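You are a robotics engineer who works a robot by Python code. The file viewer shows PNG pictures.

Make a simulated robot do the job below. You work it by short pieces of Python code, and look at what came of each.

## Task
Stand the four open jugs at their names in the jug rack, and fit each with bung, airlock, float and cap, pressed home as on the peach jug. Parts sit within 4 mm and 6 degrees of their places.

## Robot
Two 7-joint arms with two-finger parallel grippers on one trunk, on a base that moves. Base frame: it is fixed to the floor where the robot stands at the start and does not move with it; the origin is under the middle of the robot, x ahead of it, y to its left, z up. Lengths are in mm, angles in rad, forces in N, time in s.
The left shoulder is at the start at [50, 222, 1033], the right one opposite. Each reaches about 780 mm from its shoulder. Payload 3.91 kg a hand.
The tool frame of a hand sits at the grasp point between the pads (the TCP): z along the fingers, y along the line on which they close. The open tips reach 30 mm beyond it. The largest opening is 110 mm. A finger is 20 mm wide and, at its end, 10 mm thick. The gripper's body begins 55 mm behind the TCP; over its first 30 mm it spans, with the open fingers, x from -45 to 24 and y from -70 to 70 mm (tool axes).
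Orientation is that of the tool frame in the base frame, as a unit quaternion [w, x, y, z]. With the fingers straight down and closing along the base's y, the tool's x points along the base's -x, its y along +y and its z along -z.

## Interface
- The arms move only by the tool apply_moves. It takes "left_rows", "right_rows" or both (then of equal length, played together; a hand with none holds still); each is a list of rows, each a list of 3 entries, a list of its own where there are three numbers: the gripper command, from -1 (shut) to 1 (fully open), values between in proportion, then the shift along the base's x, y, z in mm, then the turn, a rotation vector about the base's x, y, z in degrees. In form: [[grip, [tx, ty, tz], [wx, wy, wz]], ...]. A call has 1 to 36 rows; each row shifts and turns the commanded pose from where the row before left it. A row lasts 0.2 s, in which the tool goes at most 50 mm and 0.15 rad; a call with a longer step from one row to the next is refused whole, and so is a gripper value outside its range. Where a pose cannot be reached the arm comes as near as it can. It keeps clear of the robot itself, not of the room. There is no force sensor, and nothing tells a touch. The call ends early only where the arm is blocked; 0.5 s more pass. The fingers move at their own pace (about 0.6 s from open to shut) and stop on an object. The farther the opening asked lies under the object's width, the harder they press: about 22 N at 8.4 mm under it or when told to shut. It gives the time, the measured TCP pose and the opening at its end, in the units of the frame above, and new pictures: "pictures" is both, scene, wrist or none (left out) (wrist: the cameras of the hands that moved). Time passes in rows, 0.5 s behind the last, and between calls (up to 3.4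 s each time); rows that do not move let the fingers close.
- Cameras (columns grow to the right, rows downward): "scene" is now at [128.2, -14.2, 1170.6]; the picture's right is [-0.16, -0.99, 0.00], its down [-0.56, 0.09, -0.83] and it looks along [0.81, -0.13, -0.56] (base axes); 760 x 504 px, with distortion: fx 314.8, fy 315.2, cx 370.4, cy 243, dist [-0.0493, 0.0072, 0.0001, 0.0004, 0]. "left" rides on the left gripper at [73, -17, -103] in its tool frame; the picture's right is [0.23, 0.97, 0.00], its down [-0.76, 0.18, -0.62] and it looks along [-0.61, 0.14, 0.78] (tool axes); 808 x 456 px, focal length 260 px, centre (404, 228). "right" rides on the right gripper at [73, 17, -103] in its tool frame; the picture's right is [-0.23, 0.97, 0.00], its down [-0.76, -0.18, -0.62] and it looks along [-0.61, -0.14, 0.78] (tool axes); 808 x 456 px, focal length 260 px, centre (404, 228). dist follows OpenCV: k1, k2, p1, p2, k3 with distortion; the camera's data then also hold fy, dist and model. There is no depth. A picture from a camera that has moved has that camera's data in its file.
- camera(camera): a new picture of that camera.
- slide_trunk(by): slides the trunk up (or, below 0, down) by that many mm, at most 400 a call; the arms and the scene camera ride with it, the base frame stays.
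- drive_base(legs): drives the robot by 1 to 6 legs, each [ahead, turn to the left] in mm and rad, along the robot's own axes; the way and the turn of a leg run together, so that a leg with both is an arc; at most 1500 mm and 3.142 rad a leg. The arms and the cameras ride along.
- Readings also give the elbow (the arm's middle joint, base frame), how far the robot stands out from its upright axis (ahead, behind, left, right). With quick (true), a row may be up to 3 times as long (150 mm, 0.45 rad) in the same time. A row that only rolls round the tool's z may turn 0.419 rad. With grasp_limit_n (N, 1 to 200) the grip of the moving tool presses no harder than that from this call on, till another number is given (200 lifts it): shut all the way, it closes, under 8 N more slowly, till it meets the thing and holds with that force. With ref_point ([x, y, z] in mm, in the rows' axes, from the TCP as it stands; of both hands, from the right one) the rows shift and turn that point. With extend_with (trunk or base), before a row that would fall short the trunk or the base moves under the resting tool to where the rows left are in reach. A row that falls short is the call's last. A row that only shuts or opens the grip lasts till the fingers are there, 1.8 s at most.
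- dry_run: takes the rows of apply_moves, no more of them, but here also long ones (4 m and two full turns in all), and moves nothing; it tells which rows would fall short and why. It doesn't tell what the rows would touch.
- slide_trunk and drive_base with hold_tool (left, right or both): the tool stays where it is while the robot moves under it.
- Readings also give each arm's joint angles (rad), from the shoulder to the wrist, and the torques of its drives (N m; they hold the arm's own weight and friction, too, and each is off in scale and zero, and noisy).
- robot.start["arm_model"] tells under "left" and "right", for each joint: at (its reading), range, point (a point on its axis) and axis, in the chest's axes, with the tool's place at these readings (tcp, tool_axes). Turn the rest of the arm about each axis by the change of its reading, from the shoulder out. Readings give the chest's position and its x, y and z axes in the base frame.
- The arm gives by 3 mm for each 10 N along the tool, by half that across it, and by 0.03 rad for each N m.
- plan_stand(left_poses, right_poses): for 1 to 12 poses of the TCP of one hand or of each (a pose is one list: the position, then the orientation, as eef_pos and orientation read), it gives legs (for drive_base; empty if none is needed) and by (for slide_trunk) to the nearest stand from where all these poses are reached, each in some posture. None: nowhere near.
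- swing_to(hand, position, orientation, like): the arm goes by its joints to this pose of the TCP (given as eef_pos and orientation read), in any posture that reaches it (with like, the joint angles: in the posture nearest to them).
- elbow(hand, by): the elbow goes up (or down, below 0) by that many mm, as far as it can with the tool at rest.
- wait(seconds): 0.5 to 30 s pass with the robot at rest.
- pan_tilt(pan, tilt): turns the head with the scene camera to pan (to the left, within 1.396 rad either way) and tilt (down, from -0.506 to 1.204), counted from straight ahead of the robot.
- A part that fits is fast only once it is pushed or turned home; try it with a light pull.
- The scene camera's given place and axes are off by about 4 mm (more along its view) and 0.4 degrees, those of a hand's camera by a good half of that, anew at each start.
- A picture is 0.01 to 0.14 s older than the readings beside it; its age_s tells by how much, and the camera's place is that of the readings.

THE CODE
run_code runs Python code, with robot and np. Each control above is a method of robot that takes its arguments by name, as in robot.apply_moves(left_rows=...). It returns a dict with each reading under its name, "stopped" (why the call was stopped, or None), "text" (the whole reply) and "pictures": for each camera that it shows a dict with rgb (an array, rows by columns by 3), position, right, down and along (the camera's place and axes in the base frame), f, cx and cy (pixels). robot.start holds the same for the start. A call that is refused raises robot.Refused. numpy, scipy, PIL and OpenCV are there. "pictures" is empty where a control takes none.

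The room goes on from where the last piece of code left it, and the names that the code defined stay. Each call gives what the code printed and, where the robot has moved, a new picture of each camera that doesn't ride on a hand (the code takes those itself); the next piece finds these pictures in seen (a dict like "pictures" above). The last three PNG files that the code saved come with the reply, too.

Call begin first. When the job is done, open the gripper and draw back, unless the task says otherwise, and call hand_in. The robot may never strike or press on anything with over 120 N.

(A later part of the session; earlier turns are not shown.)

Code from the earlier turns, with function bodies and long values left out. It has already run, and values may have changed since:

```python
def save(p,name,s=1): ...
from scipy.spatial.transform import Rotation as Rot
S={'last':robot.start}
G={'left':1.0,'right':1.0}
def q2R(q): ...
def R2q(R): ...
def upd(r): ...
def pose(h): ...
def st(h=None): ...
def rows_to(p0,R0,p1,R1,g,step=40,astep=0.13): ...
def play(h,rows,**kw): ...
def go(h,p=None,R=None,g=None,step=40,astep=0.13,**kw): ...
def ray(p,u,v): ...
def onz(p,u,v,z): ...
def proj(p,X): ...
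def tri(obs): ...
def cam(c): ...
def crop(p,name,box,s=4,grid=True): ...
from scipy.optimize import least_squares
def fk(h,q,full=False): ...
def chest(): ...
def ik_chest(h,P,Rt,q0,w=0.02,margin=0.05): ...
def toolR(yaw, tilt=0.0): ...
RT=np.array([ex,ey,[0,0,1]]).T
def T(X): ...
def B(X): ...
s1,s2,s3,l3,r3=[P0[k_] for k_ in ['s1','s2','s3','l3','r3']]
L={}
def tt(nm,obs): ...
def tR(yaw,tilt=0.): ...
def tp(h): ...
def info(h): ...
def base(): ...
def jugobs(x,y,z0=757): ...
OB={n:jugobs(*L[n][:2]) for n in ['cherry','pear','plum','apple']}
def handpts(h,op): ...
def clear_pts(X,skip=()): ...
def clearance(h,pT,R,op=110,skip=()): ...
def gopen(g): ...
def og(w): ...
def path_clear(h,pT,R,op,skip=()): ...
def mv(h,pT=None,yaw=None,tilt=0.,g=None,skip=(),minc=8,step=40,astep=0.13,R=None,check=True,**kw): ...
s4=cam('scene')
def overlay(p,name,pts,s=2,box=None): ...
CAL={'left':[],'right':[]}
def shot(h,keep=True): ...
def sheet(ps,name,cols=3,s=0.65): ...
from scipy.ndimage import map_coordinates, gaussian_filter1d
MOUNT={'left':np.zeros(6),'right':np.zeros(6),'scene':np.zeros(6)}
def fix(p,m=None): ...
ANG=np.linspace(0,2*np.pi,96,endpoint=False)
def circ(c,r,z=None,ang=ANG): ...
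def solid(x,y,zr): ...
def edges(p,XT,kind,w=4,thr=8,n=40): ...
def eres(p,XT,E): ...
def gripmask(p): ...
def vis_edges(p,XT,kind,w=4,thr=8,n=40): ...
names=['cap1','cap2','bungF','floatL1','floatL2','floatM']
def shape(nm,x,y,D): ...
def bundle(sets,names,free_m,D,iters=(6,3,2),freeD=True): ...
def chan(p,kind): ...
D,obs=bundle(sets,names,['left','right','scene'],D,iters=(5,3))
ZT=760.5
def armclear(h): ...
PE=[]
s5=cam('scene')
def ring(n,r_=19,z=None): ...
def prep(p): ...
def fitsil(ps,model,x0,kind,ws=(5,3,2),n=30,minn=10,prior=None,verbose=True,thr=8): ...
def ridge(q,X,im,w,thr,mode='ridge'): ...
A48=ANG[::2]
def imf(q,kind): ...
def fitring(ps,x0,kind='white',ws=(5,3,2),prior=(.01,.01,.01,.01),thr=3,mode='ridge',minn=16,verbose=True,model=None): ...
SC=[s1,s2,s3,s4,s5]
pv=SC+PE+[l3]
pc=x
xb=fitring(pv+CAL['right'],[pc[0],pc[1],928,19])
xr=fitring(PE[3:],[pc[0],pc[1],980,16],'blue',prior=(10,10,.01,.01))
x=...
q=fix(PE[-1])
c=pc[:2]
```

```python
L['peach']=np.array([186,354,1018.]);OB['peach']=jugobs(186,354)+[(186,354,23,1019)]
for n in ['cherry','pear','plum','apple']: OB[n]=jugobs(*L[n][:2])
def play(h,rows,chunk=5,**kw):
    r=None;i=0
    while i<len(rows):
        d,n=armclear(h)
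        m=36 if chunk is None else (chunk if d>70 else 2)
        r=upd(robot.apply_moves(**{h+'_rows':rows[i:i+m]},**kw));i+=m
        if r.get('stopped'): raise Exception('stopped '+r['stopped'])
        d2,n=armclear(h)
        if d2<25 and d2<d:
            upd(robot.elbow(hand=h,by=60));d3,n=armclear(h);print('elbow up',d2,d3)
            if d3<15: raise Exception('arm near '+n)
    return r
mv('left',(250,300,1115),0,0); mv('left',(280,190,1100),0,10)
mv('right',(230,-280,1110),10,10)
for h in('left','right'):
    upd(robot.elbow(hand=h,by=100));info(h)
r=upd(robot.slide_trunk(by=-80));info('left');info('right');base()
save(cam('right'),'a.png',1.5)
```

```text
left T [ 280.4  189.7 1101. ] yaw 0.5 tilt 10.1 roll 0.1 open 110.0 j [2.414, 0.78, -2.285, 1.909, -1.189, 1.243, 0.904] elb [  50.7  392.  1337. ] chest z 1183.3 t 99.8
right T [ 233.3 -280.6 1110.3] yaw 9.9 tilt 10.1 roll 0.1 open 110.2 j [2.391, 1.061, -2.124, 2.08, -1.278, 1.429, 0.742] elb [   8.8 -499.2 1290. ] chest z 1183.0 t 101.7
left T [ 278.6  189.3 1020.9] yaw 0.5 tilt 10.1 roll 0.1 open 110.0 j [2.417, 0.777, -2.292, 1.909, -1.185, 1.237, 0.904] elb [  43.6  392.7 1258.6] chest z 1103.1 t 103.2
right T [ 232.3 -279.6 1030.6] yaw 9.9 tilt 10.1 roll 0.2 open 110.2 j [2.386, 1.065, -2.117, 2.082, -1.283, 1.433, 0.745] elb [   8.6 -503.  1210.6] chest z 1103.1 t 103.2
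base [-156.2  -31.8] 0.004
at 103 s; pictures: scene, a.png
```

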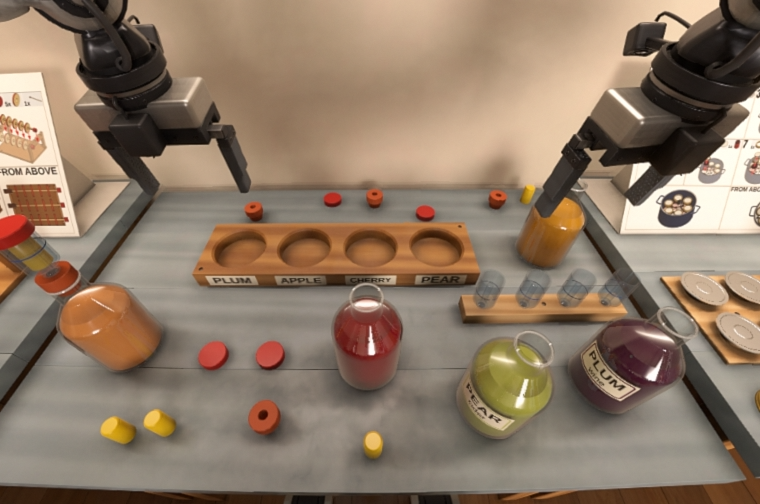

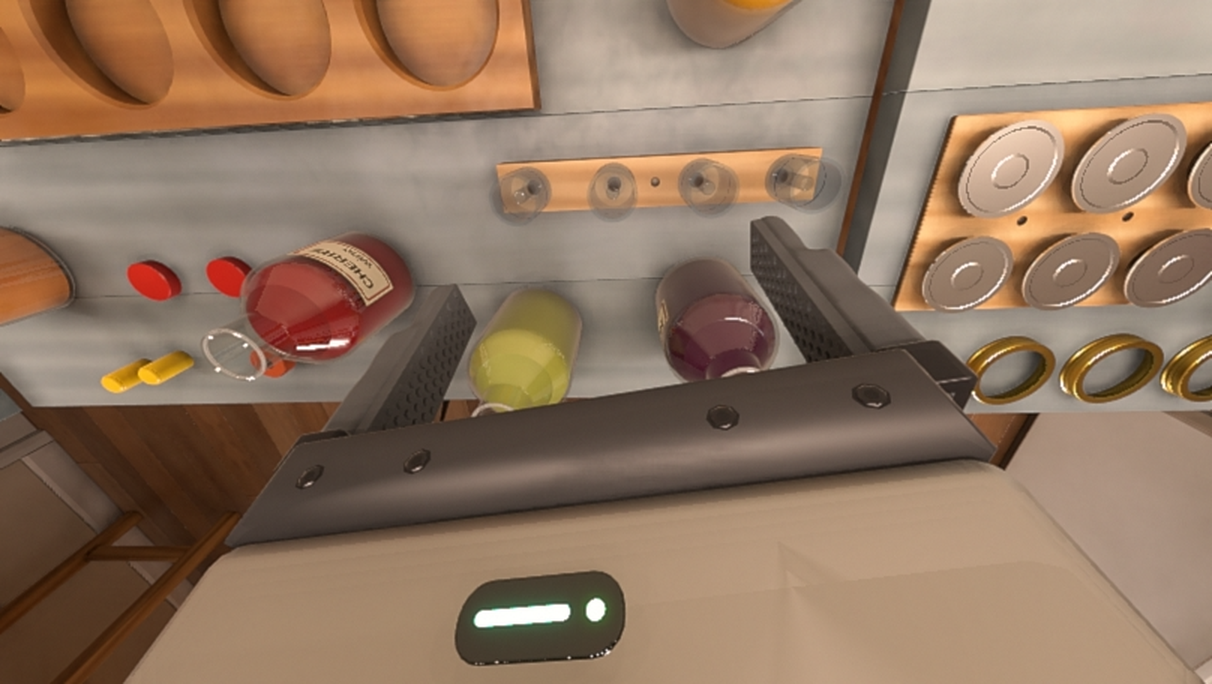

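```python
SV=[]
s6=cam('scene');SC.append(s6)
for p_,y_,t_ in [((370,200,960),0,15),((440,200,900),0,30),((470,100,900),-15,40),((440,-20,930),-25,45)]:
    mv('left',p_,y_,t_,minc=20); SV.append(shot('left',False)); info('left'); print(armclear('left'))
sheet(SV,'a.png',2,1)
def capm(y): return solid(y[0],y[1],[(ZT,20.7),(ZT+11,20.7)])
def bungm(y): return solid(y[0],y[1],[(ZT+30.5,18.7),(ZT+15,18.7),(ZT,13.8)])
def floatm(y): return solid(y[0],y[1],[(ZT,11),(ZT+37.5,11)])
for n in ['capA','capB']: print(n,end=' ');L[n][:2]=fitsil(SV+SC[2:],capm,L[n][:2],'red',ws=(6,3,2))
for n in ['bungA','bungB']: print(n,end=' ');L[n][:2]=fitsil(SV+SC[2:],bungm,L[n][:2],'red',ws=(6,3,2))
```

```text
left T [370.7 200.9 959.8] yaw -0.1 tilt 14.8 roll 0.2 open 110.0 j [2.089, 0.705, -2.19, 1.613, -1.368, 1.122, 0.798] elb [ 104.5  374.3 1212.2] chest z 1103.5 t 104.3
(111, 'peach')
left T [437.1 198.8 901.3] yaw -0.0 tilt 30.1 roll -0.5 open 110.0 j [1.888, 0.644, -2.189, 1.508, -1.745, 0.829, 0.984] elb [ 128.9  361.  1167.5] chest z 1103.2 t 105.3
(62, 'peach')
left T [472.6  98.8 899.9] yaw -15.4 tilt 39.9 roll 0.4 open 110.0 j [1.789, 0.469, -2.122, 1.403, -1.876, 0.637, 0.944] elb [ 159.1  313.2 1155.4] chest z 1103.0 t 106.7
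(69, 'peach')
left T [440.3 -16.2 928.9] yaw -24.8 tilt 45.2 roll -0.2 open 110.0 j [1.815, 0.302, -2.063, 1.494, -2.058, 0.663, 1.141] elb [ 172.7  264.9 1164.5] chest z 1104.7 t 108.5
(105, 'peach')
capA [552.84, 60.39] views 8 n 204 med 0.35
capB [501.31, -153.36] views 8 n 242 med 0.62
bungA [497.41, 230.45] views 6 n 167 med 0.43
bungB [540.31, -39.11] views 8 n 242 med 0.54
at 108 s; pictures: scene, a.png
```

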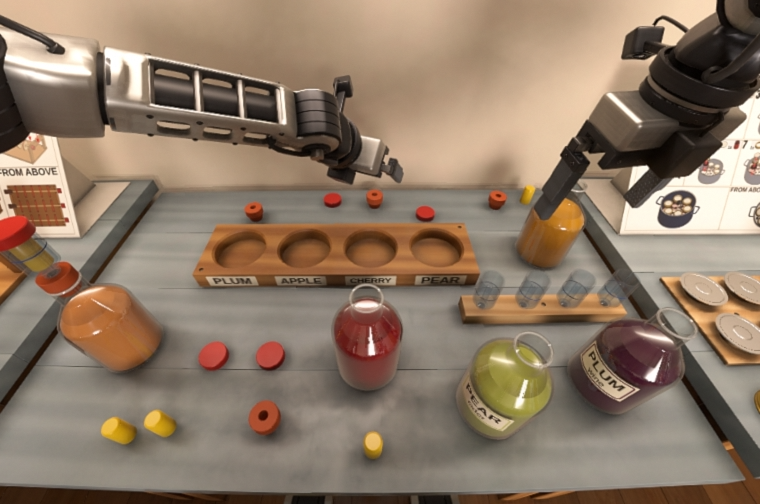

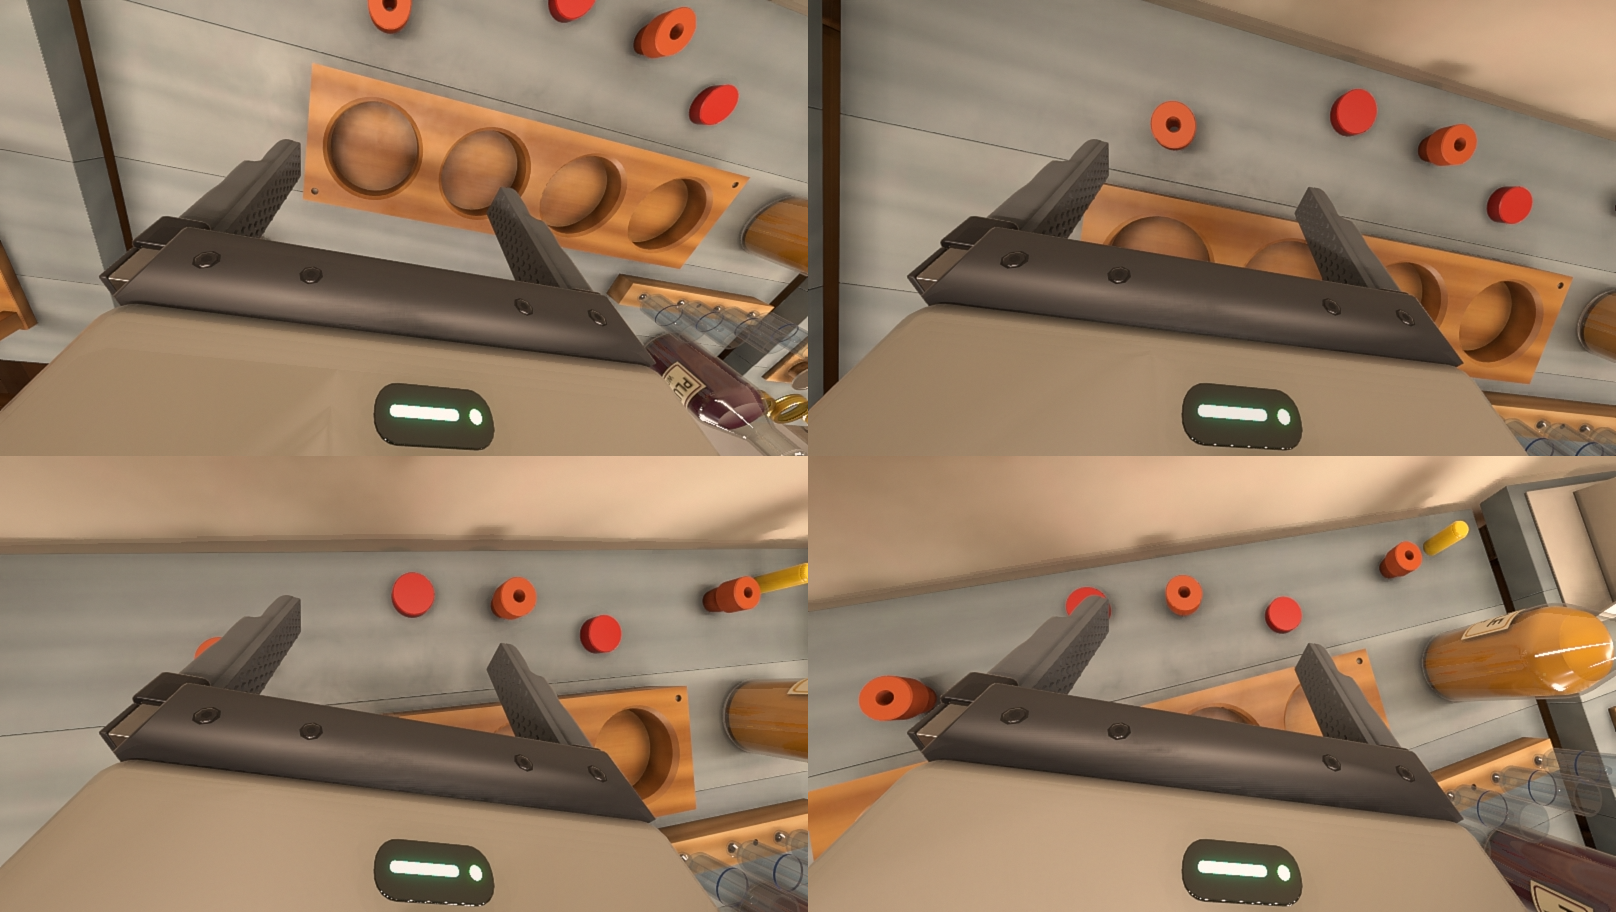

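```python
def tcp_for(X,yaw,tilt,gz): return np.array(X,float)-gz*(RT.T@tR(yaw,tilt).as_matrix()[:,2])
def fine(h,pT,R=None,tol=0.9,n=2):
    for i in range(n):
        p0,R0=pose(h);e=np.array(pT)-T(p0);rv=np.zeros(3) if R is None else (R*R0.inv()).as_rotvec()
        if np.linalg.norm(e)<tol and np.linalg.norm(rv)<0.007: break
        if np.linalg.norm(e)>8: raise Exception('big error %s'%e)
        upd(robot.apply_moves(**{h+'_rows':[[G[h],(RT@e).tolist(),np.degrees(rv*.8).tolist()]]}))
    return tp(h)-np.array(pT)
def grip(h,w=None,n=1,**kw):
    G[h]=-1. if w is None else og(w)
    r=upd(robot.apply_moves(**{h+'_rows':[[G[h],[0,0,0],[0,0,0]]]*n},**kw));return r[h+'_opening']
def toolframe(p):
    # tool pose (table frame) that belongs to this picture, from the camera's data
    return T(p['tcp'][0]),RT.T@p['tcp'][1].as_matrix()
def fingers(p,op=None):
    P,M=toolframe(p);op=p['open'] if op is None else op
    return [P+M@np.array([x,s*op/2,z]) for s in(-1,1) for x,z in((-10,30),(10,30),(10,0),(-10,0))]
MOD={'cap':(capm,'red'),'bun':(bungm,'red'),'flo':(floatm,'yel')}
def look(h,n,name='a.png'):
    p=shot(h,False);m,kd=MOD[n[:3]]
    x=fitsil([p],m,L[n][:2],kd,ws=(6,3,2),n=40,verbose=False);print(n,'seen',x,'shift',x-L[n][:2]);L[n][:2]=x
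    if name: overlay(fix(p),name,[m(x)[::4]]+fingers(p),3,(250,20,560,290))
    return p
h='left';n='bungA';yaw,tilt,gz=0,28,20
Xg=np.r_[L[n][:2],783];tg=tcp_for(Xg,yaw,tilt,gz);print(tg,clearance(h,tg,tR(yaw,tilt),62))
mv(h,tg+[0,0,90],yaw,tilt,g=og(62)); mv(h,tg+[0,0,40],yaw,tilt); info(h);print(armclear(h))
p=look(h,n)
```

```text
[488.  230.4 800.7] (np.float64(12.475808443551841), 'table')
elbow up 24 55
left T [488.  230.2 842.2] yaw 0.2 tilt 28.4 roll 0.0 open 62.1 j [1.822, 0.431, -2.491, 1.121, -1.258, 0.562, 0.634] elb [ 160.7  312.  1154. ] chest z 1102.3 t 112.7
(55, 'peach')
bungA seen [498.6 229.8] shift [ 1.2 -0.6]
at 113 s; pictures: scene, a.png
```

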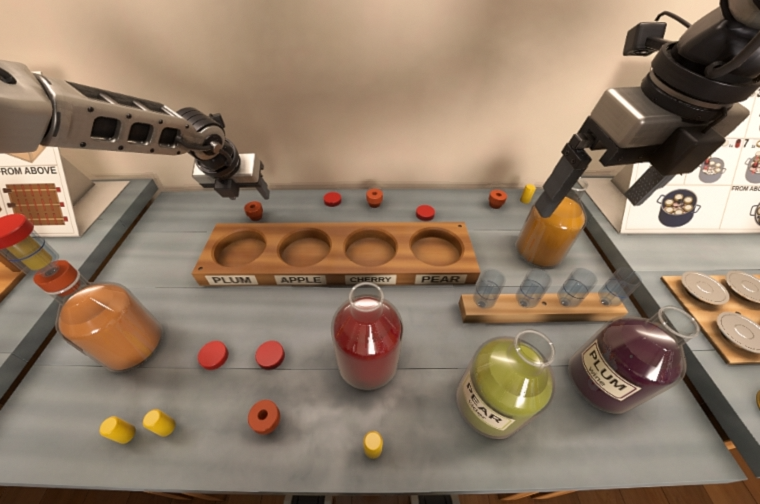

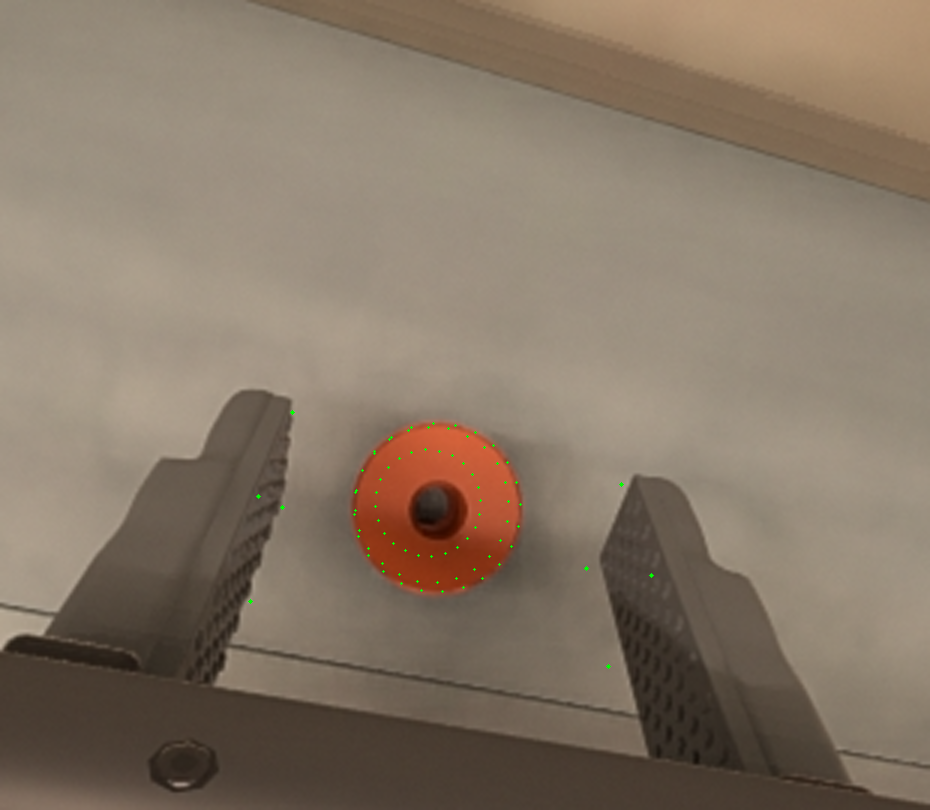

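```python
Xg=np.r_[L[n][:2],783];tg=tcp_for(Xg,yaw,tilt,gz)
mv(h,tg+[0,0,8],yaw,tilt,step=15,minc=5); mv(h,tg,yaw,tilt,minc=5); print(fine(h,tg,tR(yaw,tilt)))
p1=shot(h,False)
print('open',grip(h)); info(h); HOLD={h:tp(h)}
p2=shot(h,False)
mv(h,tg+[0,0,70],yaw,tilt,step=20,minc=5); p3=shot(h,False); info(h)
sheet([p['rgb'][20:290,250:560].astype(np.uint8) for p in(p1,p2,p3)],'a.png',3,2)
```

```text
[-0.2  0.   1.1]
open 36.4
left T [489. 230. 802.] yaw -0.3 tilt 28.3 roll -0.1 open 36.4 j [1.679, 0.456, -2.353, 1.058, -1.414, 0.578, 0.66] elb [ 159.9  311.  1115.7] chest z 1099.5 t 116.8
left T [489.1 228.2 870.1] yaw 0.3 tilt 27.8 roll 0.0 open 36.4 j [1.726, 0.55, -2.135, 1.131, -1.534, 0.791, 0.653] elb [ 151.2  336.6 1138.1] chest z 1105.6 t 118.5
at 118 s; pictures: scene, a.png
```

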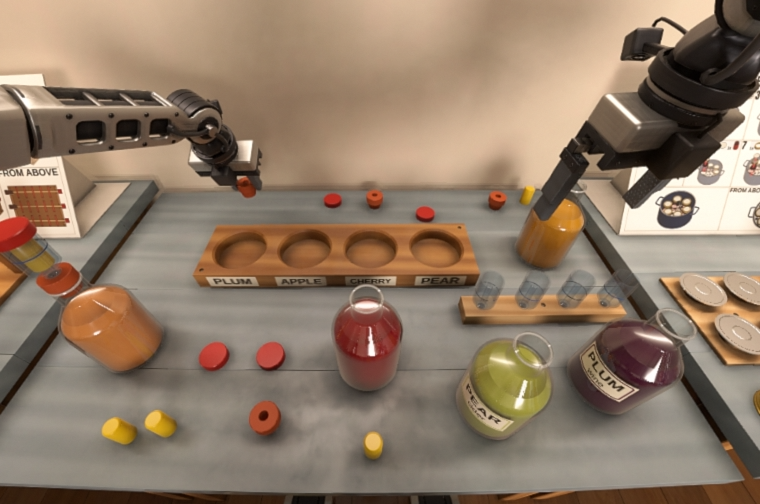

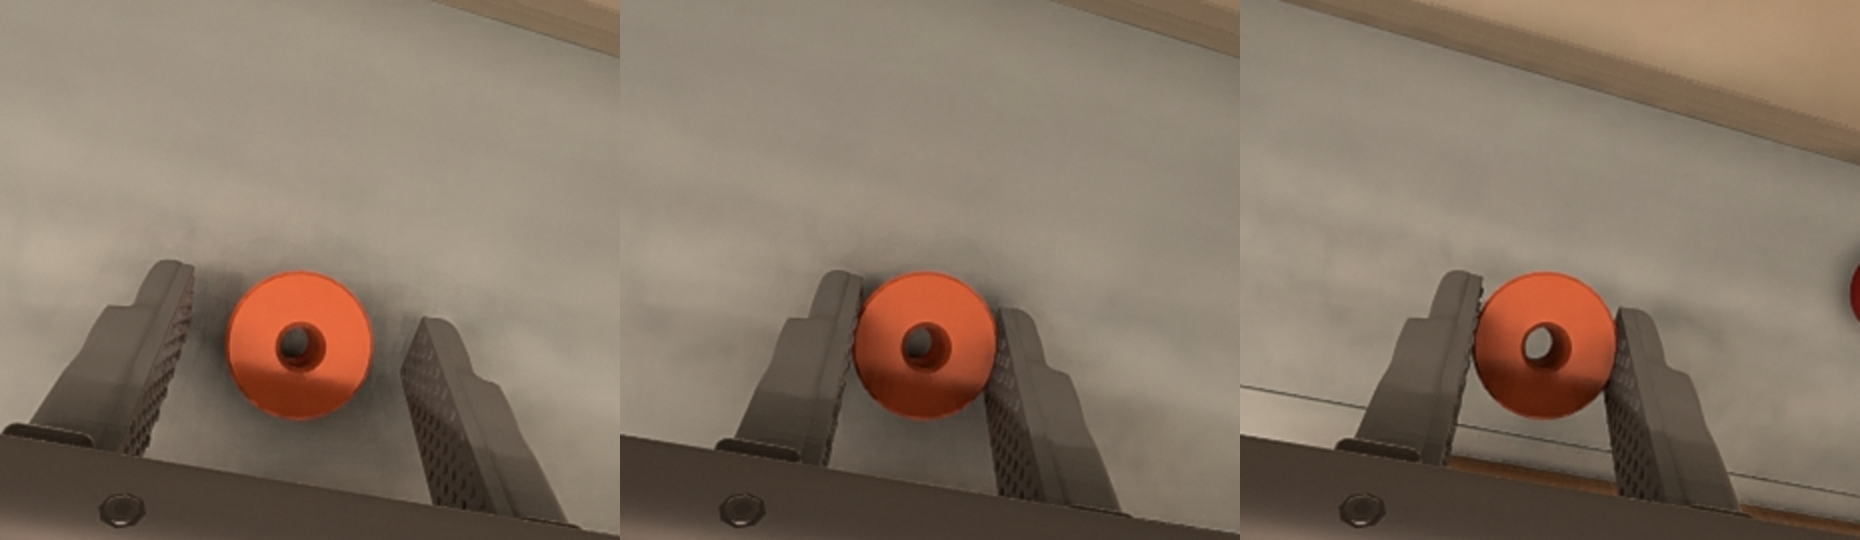

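```python
x1=fitsil([p1],bungm,L[n][:2],'red');x2=fitsil([p2],bungm,L[n][:2],'red')
P,M=toolframe(p2);print('in tool frame',M.T@(np.r_[x2,783]-P))
YC={'left':[(p2,'bun',x2)],'right':[]}
def setdown(h,n,xy,yaw,tilt,gz,zg,wopen,up=70,minc=4,skip=()):
    tg=tcp_for(np.r_[xy,zg],yaw,tilt,gz)
    mv(h,tg+[0,0,up],yaw,tilt,minc=minc);mv(h,tg+[0,0,8],yaw,tilt,step=25,minc=minc,skip=skip)
    mv(h,tg+[0,0,.5],yaw,tilt,minc=minc,skip=skip);print('err',fine(h,tg+[0,0,.3],tR(yaw,tilt),n=1))
    grip(h,wopen);mv(h,tg+[0,0,up],yaw,tilt,step=20,minc=minc,skip=skip);L[n][:2]=xy
for yw in(-50,-60,-70): print(yw,clearance(h,tcp_for([255,30,783],yw,tilt,gz),tR(yw,tilt),56,skip=('table',)))
mv(h,(380,170,900),-20,tilt)
setdown(h,n,[255,30],-60,tilt,gz,783.8,56)
p=look(h,n);info(h)
```

```text
[498.31, 229.98] views 1 n 28 med 0.44
[498.61, 229.21] views 1 n 18 med 0.44
in tool frame [-0.6  0.7 21.3]
-50 (np.float64(-14.064695104910214), 'cherry')
-60 (np.float64(-9.82514536367939), 'cherry')
-70 (np.float64(-0.9888078543559118), 'cherry')
Traceback (most recent call last):
  File "code27", line 12, in <module>
    setdown(h,n,[255,30],-60,tilt,gz,783.8,56)
    ~~~~~~~^^^^^^^^^^^^^^^^^^^^^^^^^^^^^^^^^^^
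  File "code27", line 7, in setdown
    mv(h,tg+[0,0,up],yaw,tilt,minc=minc);mv(h,tg+[0,0,8],yaw,tilt,step=25,minc=minc,skip=skip)
                                         ~~^^^^^^^^^^^^^^^^^^^^^^^^^^^^^^^^^^^^^^^^^^^^^^^^^^^
  File "code13", line 60, in mv
    if c[0]<minc: raise Exception('too close %s'%(c,))
                  ^^^^^^^^^^^^^^^^^^^^^^^^^^^^^^^^^^^^
Exception: too close (np.float64(-9.82514536367939), 'cherry')
at 123 s; pictures: scene
```

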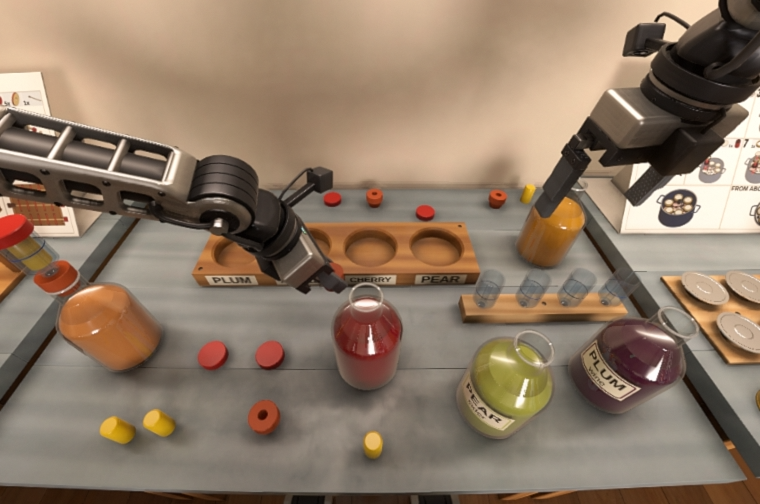

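```python
for hh,tl,zg in [('left',28,783),('left',40,768),('right',30,768),('right',42,783)]:
    print(hh,tl)
    for xy in [(255,50),(255,65),(255,80),(255,135),(255,205),(255,235),(255,275),(255,290)]:
        yws=range(-80,50,10) if hh=='left' else range(0,90,10)
        cs=[(round(float(clearance(hh,tcp_for([*xy,zg],yw,tl,20),tR(yw,tl),60,skip=('table',))[0])),yw) for yw in yws]
        print(' ',xy,sorted(cs)[::-1][:4])
```

```text
left 28
  (255, 50) [(7, -60), (7, -70), (4, -80), (0, -50)]
  (255, 65) [(11, -50), (8, -40), (8, -60), (5, -30)]
  (255, 80) [(18, -30), (15, -40), (12, -50), (10, -20)]
  (255, 135) [(37, 0), (30, -10), (24, -20), (23, 10)]
  (255, 205) [(31, 0), (30, 10), (24, 20), (19, 30)]
  (255, 235) [(19, 30), (18, 20), (16, 40), (11, 10)]
  (255, 275) [(-11, 40), (-14, 30), (-19, 20), (-26, 10)]
  (255, 290) [(-24, 30), (-25, 40), (-32, -30), (-32, -40)]
left 40
  (255, 50) [(8, -60), (6, -50), (5, -70), (1, -80)]
  (255, 65) [(10, -40), (10, -50), (9, -60), (4, -30)]
  (255, 80) [(17, -30), (14, -40), (13, -50), (10, -20)]
  (255, 135) [(36, 0), (29, -10), (23, 10), (23, -20)]
  (255, 205) [(31, 0), (29, 10), (23, 20), (18, 30)]
  (255, 235) [(18, 30), (18, 20), (15, 40), (12, 10)]
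  (255, 275) [(-3, 40), (-14, 30), (-19, 20), (-28, 10)]
  (255, 290) [(-18, 40), (-28, 30), (-29, 20), (-35, -30)]
right 30
  (255, 50) [(-22, 40), (-23, 30), (-24, 50), (-28, 20)]
  (255, 65) [(-16, 50), (-16, 40), (-17, 60), (-17, 30)]
  (255, 80) [(-15, 0), (-16, 70), (-16, 60), (-16, 50)]
  (255, 135) [(37, 0), (22, 10), (12, 40), (11, 50)]
  (255, 205) [(31, 0), (30, 10), (24, 20), (19, 30)]
  (255, 235) [(19, 30), (17, 20), (16, 40), (11, 50)]
  (255, 275) [(10, 70), (10, 60), (7, 80), (-1, 50)]
  (255, 290) [(6, 80), (3, 70), (-5, 60), (-16, 50)]
right 42
  (255, 50) [(-33, 40), (-34, 30), (-35, 50), (-38, 70)]
  (255, 65) [(-26, 50), (-26, 40), (-28, 0), (-29, 60)]
  (255, 80) [(-14, 0), (-26, 70), (-26, 60), (-26, 50)]
  (255, 135) [(36, 0), (23, 10), (0, 20), (-6, 80)]
  (255, 205) [(31, 0), (29, 10), (23, 20), (18, 30)]
  (255, 235) [(18, 30), (18, 20), (15, 40), (11, 50)]
  (255, 275) [(12, 60), (10, 70), (9, 50), (7, 80)]
  (255, 290) [(6, 80), (4, 70), (0, 60), (-4, 50)]
at 123 s; pictures: none, as the robot has not moved
```

```python
def setparts():
    for n_,X in L.items():
        if n_[:3] in MOD and n_ not in DONE: OB[n_]=[(X[0],X[1],{'cap':21,'bun':19,'flo':11.5}[n_[:3]],ZT+{'cap':11.5,'bun':31,'flo':38}[n_[:3]])]
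        elif n_ in DONE: OB.pop(n_,None)
DONE=set();setparts();OB.pop('bungA')
print(clearance(h,tcp_for([90,178,783],-90,tilt,gz),tR(-90,tilt),56,skip=('table',)))
mv(h,(200,150,900),-75,tilt)
setdown(h,n,[90,178],-90,tilt,gz,783.8,56)
p=look(h,n);info(h);setparts()
```

```text
(np.float64(25.100546996402926), 'cap1')
err [0.4 0.9 0.9]
bungA seen [ 90.3 181.7] shift [0.3 3.7]
left T [ 88.6 188.6 870.5] yaw -89.7 tilt 27.8 roll -0.0 open 56.4 j [1.84, 1.59, -2.122, 2.499, -1.473, 1.028, -0.754] elb [ -96.8  495.2 1088.9] chest z 1098.2 t 131.0
at 131 s; pictures: scene, a.png
```

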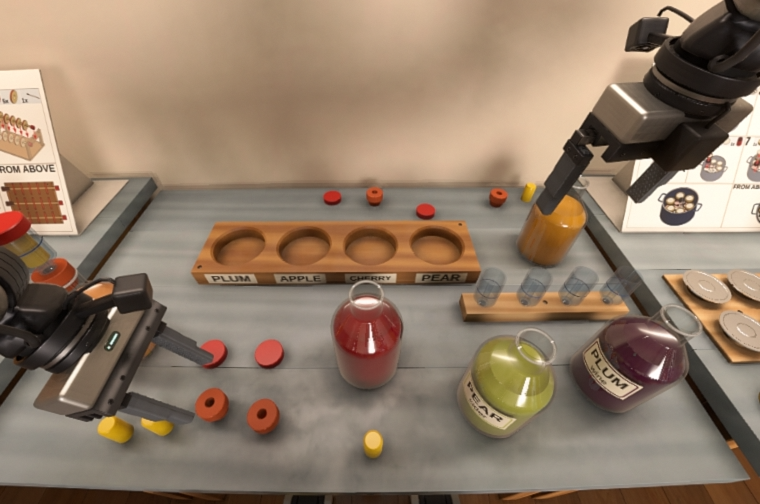

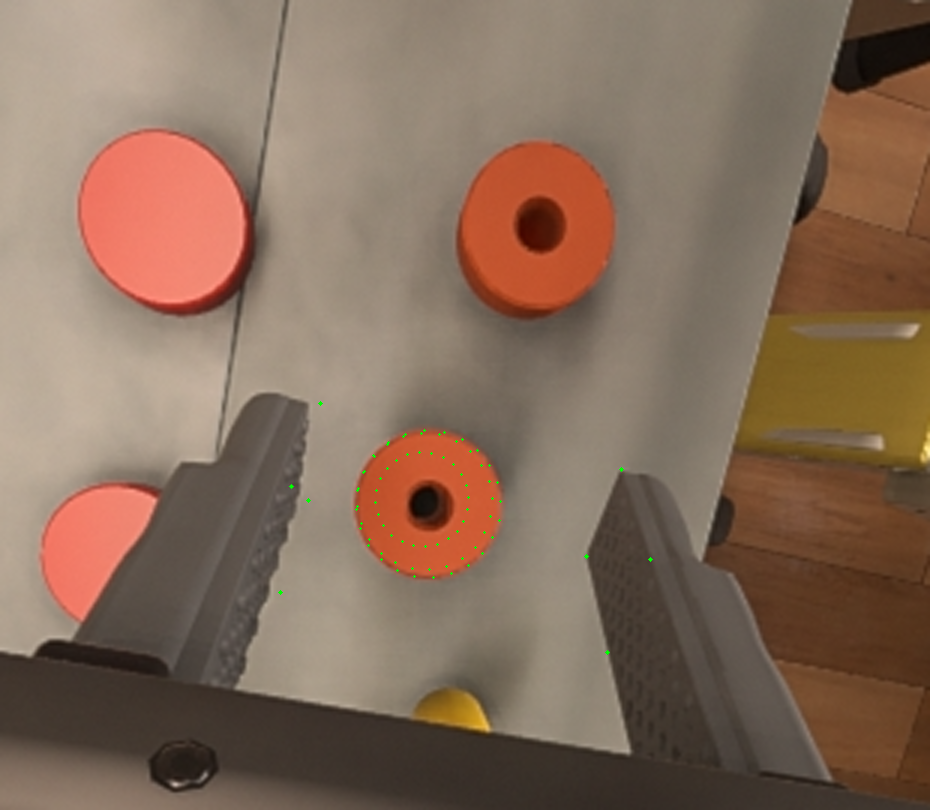

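```python
r=robot.camera(camera='left');print(r.keys());print(r['text'])
def cam_in_tool(p):
    P,R=p['tcp'];M=R.as_matrix();A=np.array([p['right'],p['down'],p['along']]).T
    return M.T@(p['position']-P),M.T@A
for q in CAL['left']+[p1,p2,p3,p]: 
    t,A=cam_in_tool(q);print(t,(A[:,2]*1000).round(0),q['age_s'])
print(r['pictures']['left']['position'],p['position'])
r=upd(robot.wait(seconds=0.5));info('left');p=shot('left',False);print(p['position'],cam_in_tool(p)[0])
r=upd(robot.wait(seconds=0.5));info('left');p=shot('left',False);print(p['position'],cam_in_tool(p)[0])
```

```text
dict_keys(['stopped', 'text', 'taken', 'pictures'])
taken
[  74.3  -17.6 -105.7] [-605.  142.  784.] 0.088
[  74.   -16.5 -103.9] [-607.  140.  782.] 0.089
[  74.8  -17.2 -104.2] [-607.  142.  782.] 0.073
[  72.5  -16.7 -103.8] [-606.  138.  783.] 0.074
[  74.6  -18.6 -105.1] [-608.  141.  781.] 0.092
[  74.   -18.3 -103.2] [-605.  138.  784.] 0.076
[  72.9  -17.3 -104.6] [-605.  140.  784.] 0.078
[  73.4  -17.  -103.3] [-608.  142.  781.] 0.079
[  73.7  -17.3 -103.7] [-607.  142.  782.] 0.08
[  73.5  -18.  -105. ] [-609.  142.  780.] 0.081
[  74.4  -17.  -103.6] [-607.  142.  782.] 0.079
[  74.3  -17.  -103.6] [-607.  143.  782.] 0.079
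[  74.   -17.2 -104.9] [-608.  141.  781.] 0.097
[  72.9  -18.4 -104. ] [-607.  140.  783.] 0.088
[620.8 150.9 996.5] [620.8 150.9 996.5]
left T [ 89.1 188.5 870.3] yaw -89.7 tilt 27.9 roll 0.1 open 56.4 j [1.838, 1.588, -2.122, 2.498, -1.473, 1.026, -0.754] elb [ -94.7  491.9 1091.9] chest z 1098.2 t 131.5
[621.2 150.8 996.3] [  73.   -18.2 -103.9]
left T [ 89.  188.5 870.3] yaw -89.7 tilt 27.9 roll 0.1 open 56.4 j [1.838, 1.588, -2.122, 2.498, -1.473, 1.026, -0.754] elb [ -94.7  491.9 1091.9] chest z 1098.2 t 132.0
[621.1 150.7 996.3] [  73.1  -18.2 -103.9]
at 132 s; pictures: scene
```

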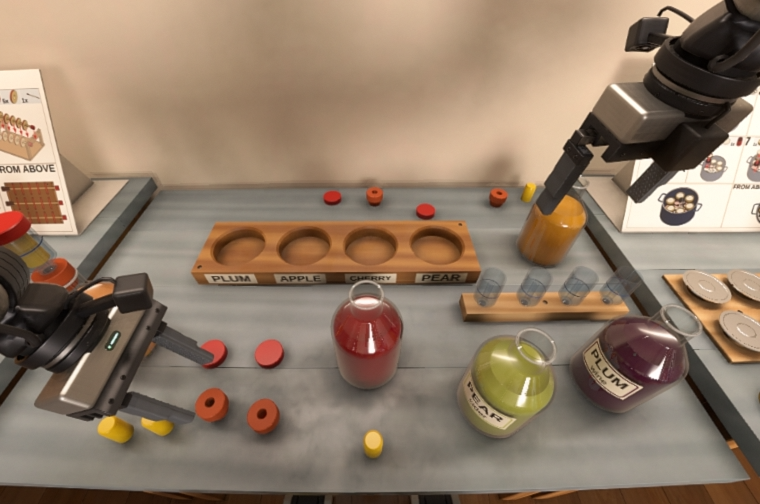

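```python
CT={}
for hh in('left','right'):
    ts=[cam_in_tool(q) for q in CAL[hh]+[q for q in SV+PE if q['h']==hh]]
    CT[hh]=(np.mean([t for t,A in ts],0),Rot.from_matrix([A for t,A in ts]).mean());print(hh,CT[hh][0],np.std([t for t,A in ts],0).round(2).tolist(),np.std([(Rot.from_matrix(A)*CT[hh][1].inv()).as_rotvec()*1000 for t,A in ts],0))
def blend(p,w):
    P,R=p['tcp'];t,Rc=CT[p['h']];pos2=P+R.apply(t);R2=R*Rc
    R1=Rot.from_matrix(np.array([p['right'],p['down'],p['along']]).T)
    Rm=Rot.from_rotvec((R2*R1.inv()).as_rotvec()*w)*R1
    q=dict(p);q['position']=(1-w)*np.array(p['position'])+w*pos2;q['right'],q['down'],q['along']=Rm.as_matrix().T
    return q
import copy
Lk=copy.deepcopy(L);Mk=copy.deepcopy(MOUNT)
for w in(0,.5,1):
    print('w',w);D2,obs=bundle([blend(q,w) for q in CAL['left']+CAL['right']]+[s1,s2,s3,s4],names,['left','right','scene'],D.copy(),iters=(3,))
    L.update(copy.deepcopy(Lk));MOUNT.update(copy.deepcopy(Mk))
for n_ in['bungF','cap2','bungA']: print(n_,fitsil([p],MOD[n_[:3]][0],L[n_][:2],'red',verbose=False)-L[n_][:2])
```

```text
left [  73.9  -17.1 -104.1] [0.82, 0.73, 0.97] [1.7 1.6 1.5]
right [  73.    16.9 -103. ] [1.11, 0.88, 0.89] [1.4 0.8 1.2]
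w 0
3 131 rms 0.645 med 0.378
left [1.26, 0.88, 3.15, -8.28, 4.06, -1.71]
right [1.15, 1.55, 1.21, 2.42, 4.61, -3.74]
scene [2.21, 3.59, -2.36, 2.7, -3.56, 5.49]
cap1 [168.3 214.7]
cap2 [169.2 125.8]
bungF [ 77.3 109.9]
floatL1 [ 58.7 299.7]
floatL2 [ 68.7 248.1]
floatM [ 47.3 -29.4]
D [760.85, 20.89, 10.07, 10.96, 37.11, 30.01, 18.71, 15.78, 13.35, 6.01]
w 0.5
3 131 rms 0.563 med 0.345
left [0.59, 2.2, 2.63, -5.6, 5.7, -2.87]
right [2.06, 2.62, 0.05, 3.35, 2.95, -6.47]
scene [2.22, 2.34, -3.7, 2.88, -3.32, 4.97]
cap1 [168.4 214.7]
cap2 [169.4 125.9]
bungF [ 77.5 109.8]
floatL1 [ 58.7 299.6]
floatL2 [ 68.8 248. ]
floatM [ 47.7 -29.7]
D [762.12, 20.87, 10.15, 10.91, 37.26, 29.94, 18.69, 15.69, 13.41, 6.01]
w 1
3 131 rms 0.623 med 0.373
left [-0.17, 2.55, 1.46, -6.51, 8.0, -4.78]
right [2.74, 3.98, -0.96, 5.46, 2.4, -9.53]
scene [2.54, 1.55, -5.06, 3.2, -3.35, 4.77]
cap1 [168.4 214.8]
cap2 [169.6 125.9]
bungF [ 77.6 109.6]
floatL1 [ 58.4 299.5]
floatL2 [ 68.6 248. ]
floatM [ 47.4 -30.1]
D [763.26, 20.92, 9.75, 10.9, 37.11, 29.63, 18.72, 15.69, 13.62, 5.98]
bungF [-0.   0.3]
cap2 [0.4 0. ]
bungA [-0.1  0.1]
at 132 s; pictures: none, as the robot has not moved
```

```python
CT['left']=(np.array([73.4,-17.0,-103.5]),CT['left'][1])
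def avg(p):
    if 'blended' in p: return p
    q=blend(p,.5);t,Rc=CT[p['h']];A=Rot.from_matrix(np.array([q['right'],q['down'],q['along']]).T)
    R=A*Rc.inv();q['tcp']=(q['position']-R.apply(t),R);q['blended']=True;q.pop('mask',None);return q
for hh in CAL: CAL[hh]=[avg(q) for q in CAL[hh]]
SV=[avg(q) for q in SV];PE=[avg(q) for q in PE]
def shot(h,keep=False):
    p=robot.camera(camera=h)['pictures'][h];p['tcp']=pose(h);p['h']=h;p['open']=S['last'][h+'_opening'];return avg(p)
D,obs=bundle(CAL['left']+CAL['right']+[s1,s2,s3,s4],names,['left','right','scene'],D.copy(),iters=(3,))
ZT=761.8
h='left';n='capA';yaw,tilt,gz=-5,40,24
L[n][:2]=fitsil(SV+SC[2:],capm,L[n][:2],'red')
mv(h,(130,180,930),-70,20,minc=15); mv(h,(300,160,930),-20,30,minc=15)
# lowest finger corner 2.5 mm over the table
def zg_for(tilt,gz,gap=2.5): return ZT+gap+10*np.sin(np.radians(tilt))+(30-gz)*np.cos(np.radians(tilt))
zg=zg_for(tilt,gz);print(zg)
tg=tcp_for(np.r_[L[n][:2],zg],yaw,tilt,gz);print(tg,clearance(h,tg,tR(yaw,tilt),62,skip=('table',n)))
mv(h,tg+[0,0,70],yaw,tilt,g=og(64)); mv(h,tg+[0,0,30],yaw,tilt); info(h);print(armclear(h))
p=look(h,n)
```

```text
3 131 rms 0.562 med 0.344
left [0.59, 2.18, 2.22, -5.6, 5.69, -2.93]
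right [2.06, 2.63, 0.05, 3.39, 2.97, -6.48]
scene [2.22, 2.34, -3.71, 2.89, -3.33, 4.98]
cap1 [168.4 214.7]
cap2 [169.4 125.9]
bungF [ 77.5 109.8]
floatL1 [ 58.7 299.6]
floatL2 [ 68.8 248. ]
floatM [ 47.6 -29.7]
D [762.12, 20.87, 10.16, 10.91, 37.27, 29.93, 18.69, 15.68, 13.41, 6.01]
[552.17, 60.85] views 8 n 205 med 0.39
775.3241427555791
[536.8  62.2 793.7] (np.float64(20.073484037118792), 'rack')
pos err [-5.  -1.8  0.2]
left T [536.   64.9 823.2] yaw -5.0 tilt 40.2 roll -0.0 open 64.6 j [1.443, 0.164, -1.871, 0.813, -1.995, 0.709, 0.885] elb [ 184.4  224.2 1058. ] chest z 1099.4 t 140.0
(57, 'peach')
capA seen [551.5  61.4] shift [-0.7  0.5]
at 140 s; pictures: scene, a.png
```

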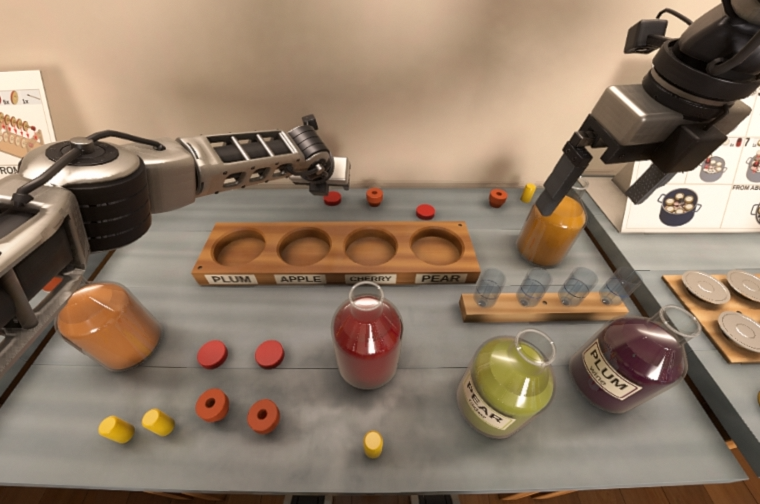

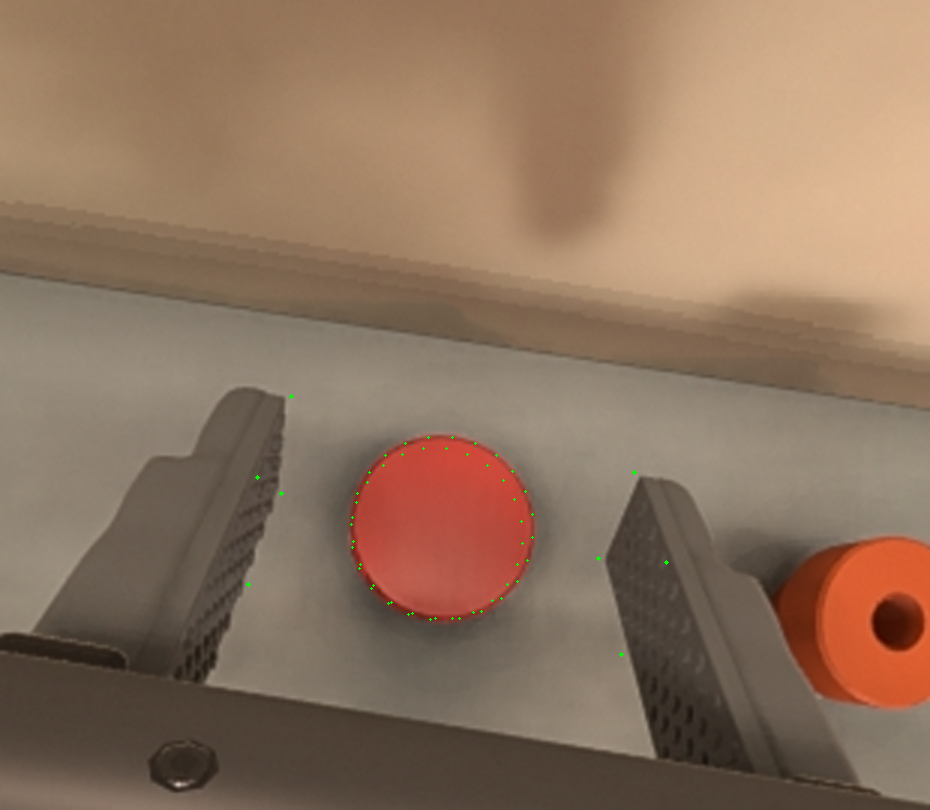

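```python
def fwd(yaw): return np.array([np.cos(np.radians(yaw)),np.sin(np.radians(yaw)),0])
def capshift(tilt,gz): return 10*np.cos(np.radians(tilt))-(30-gz)*np.sin(np.radians(tilt))-1
zg=zg_for(tilt,gz,2.0);sh=capshift(tilt,gz)
tg=tcp_for(np.r_[L[n][:2],zg]+sh*fwd(yaw),yaw,tilt,gz)
mv(h,tg+[0,0,8],yaw,tilt,step=15,minc=3,skip=(n,)); mv(h,tg+[0,0,.5],yaw,tilt,minc=0,skip=(n,)); print(fine(h,tg,tR(yaw,tilt)))
p1=shot(h)
print('open',grip(h)); info(h);zhold=tp(h)[2];print(zhold-tg[2],armclear(h))
p2=shot(h);OB.pop(n)
mv(h,tg+[0,0,70],yaw,tilt,step=20,minc=0); p3=shot(h); info(h)
def trip(ps,name='a.png',box=(250,20,560,290)): sheet([p['rgb'][box[1]:box[3],box[0]:box[2]].astype(np.uint8) for p in ps],name,min(3,len(ps)),2)
trip([p1,p2,p3])
```

```text
[0.3 1.5 0.2]
open 41.5
left T [538.8  63.4 793.4] yaw -4.9 tilt 40.2 roll -0.0 open 41.5 j [1.375, 0.112, -1.869, 0.702, -1.991, 0.656, 0.848] elb [ 181.2  209.  1037.8] chest z 1099.4 t 143.6
0.19079060956539706 (68, 'peach')
left T [536.9  60.1 863.6] yaw -4.9 tilt 40.2 roll -0.0 open 41.5 j [1.525, 0.183, -1.868, 0.873, -1.941, 0.773, 0.873] elb [ 187.3  233.1 1082. ] chest z 1099.9 t 145.4
at 145 s; pictures: scene, a.png
```

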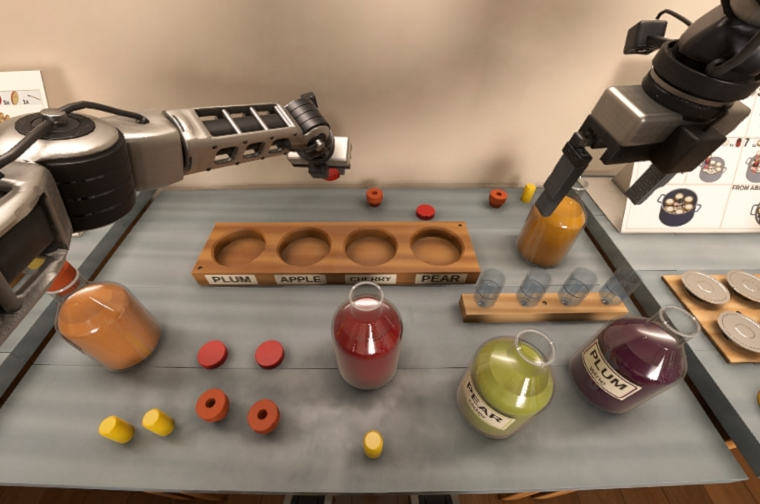

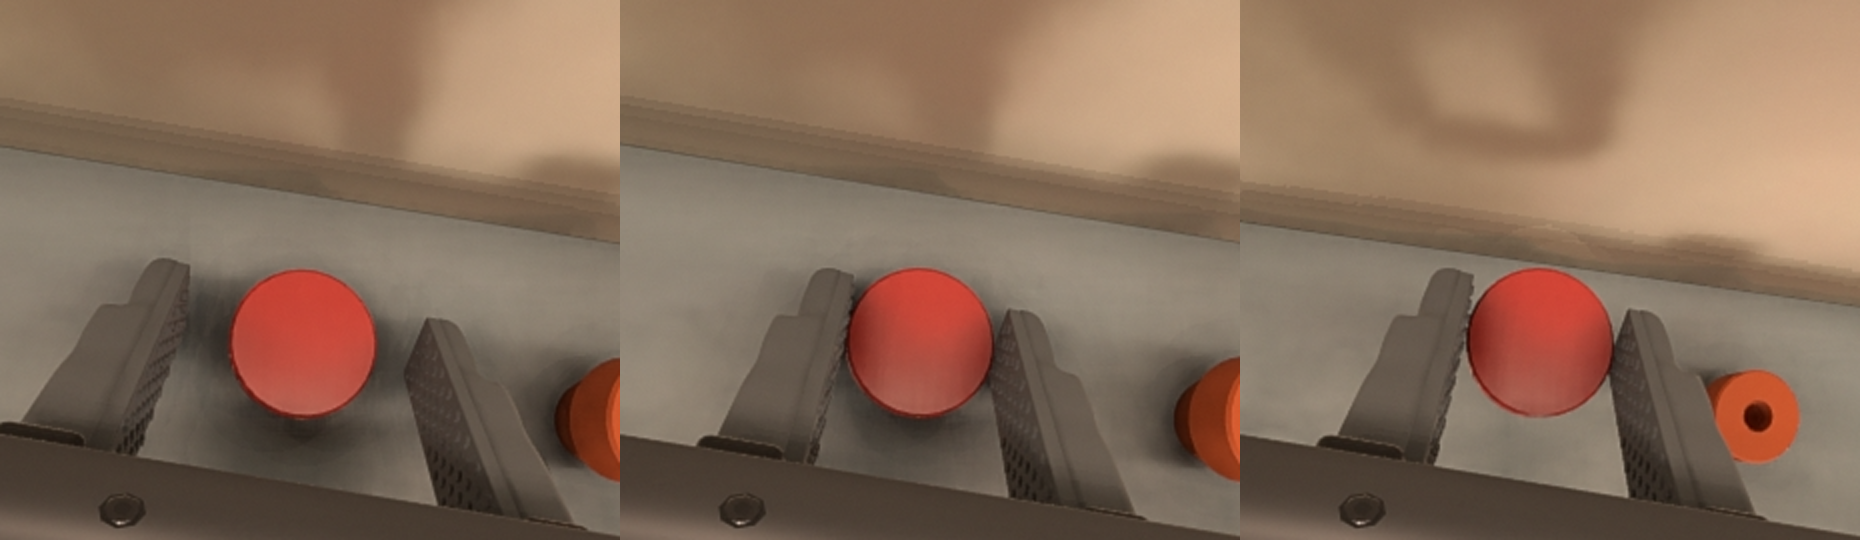

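```python
mv(h,(400,100,890),-20,tilt)
setdown(h,n,[257,76],-35,tilt,gz,zg,58,minc=0)
L[n][:2]-=sh*fwd(-35)[:2]
p=look(h,n);info(h);setparts()
mv(h,(270,140,950),-20,25);mv(h,(300,200,1090),0,10);upd(robot.elbow(hand=h,by=80));info(h)
print(robot.dry_run(left_rows=[[1,(RT@(np.array([200,450,1090])-tp(h))).tolist(),[0,0,0]]])['text'])
```

```text
elbow up 15 51
elbow up 9 28
elbow up 8 8
Traceback (most recent call last):
  File "code34", line 3, in <module>
    setdown(h,n,[257,76],-35,tilt,gz,zg,58,minc=0)
    ~~~~~~~^^^^^^^^^^^^^^^^^^^^^^^^^^^^^^^^^^^^^^^
  File "code27", line 7, in setdown
    mv(h,tg+[0,0,up],yaw,tilt,minc=minc);mv(h,tg+[0,0,8],yaw,tilt,step=25,minc=minc,skip=skip)
                                         ~~^^^^^^^^^^^^^^^^^^^^^^^^^^^^^^^^^^^^^^^^^^^^^^^^^^^
  File "code13", line 66, in mv
    r=play(h,rows,**kw)
  File "code23", line 15, in play
    if d3<15: raise Exception('arm near '+n)
              ^^^^^^^^^^^^^^^^^^^^^^^^^^^^^^
Exception: arm near peach
at 153 s; pictures: scene
```

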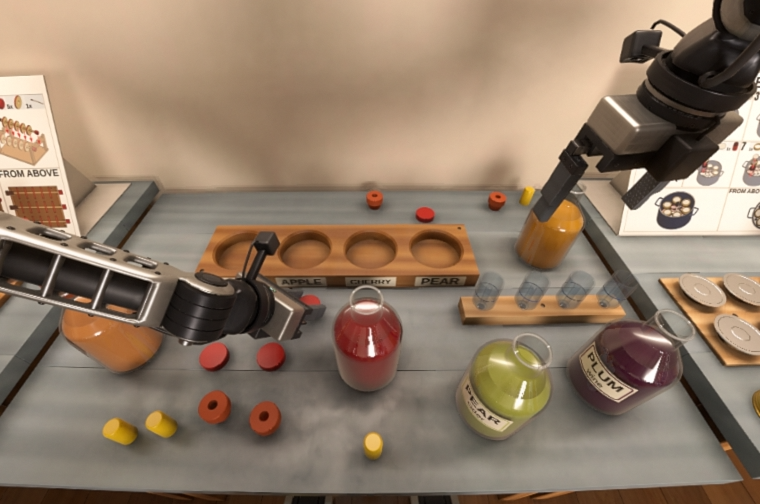

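```python
info(h);c,A=chest();P,Rt,pts=fk(h,S['last'][h+'_joint angles'],True);print(T(pts@A.T+c))
r=upd(robot.pan_tilt(pan=0.9,tilt=0.6));save(r['pictures']['scene'],'a.png',2);r=upd(robot.pan_tilt(pan=0,tilt=0.8))
```

```text
left T [244.5  86.  799.4] yaw -35.1 tilt 40.1 roll 0.0 open 41.5 j [1.646, 0.763, -2.323, 2.189, -2.866, 0.721, 1.529] elb [ 115.8  389.3 1111.5] chest z 1107.1 t 153.4
[[-110.1  130.5 1107.1]
 [-110.2  194.9 1107.1]
 [ -45.8  256.7 1112. ]
 [ 115.2  390.2 1110.4]
 [ 136.6  318.7 1052.6]
 [ 143.5  156.   943.8]
 [ 172.5  135.6  901.8]]
at 157 s; pictures: scene, a.png
```

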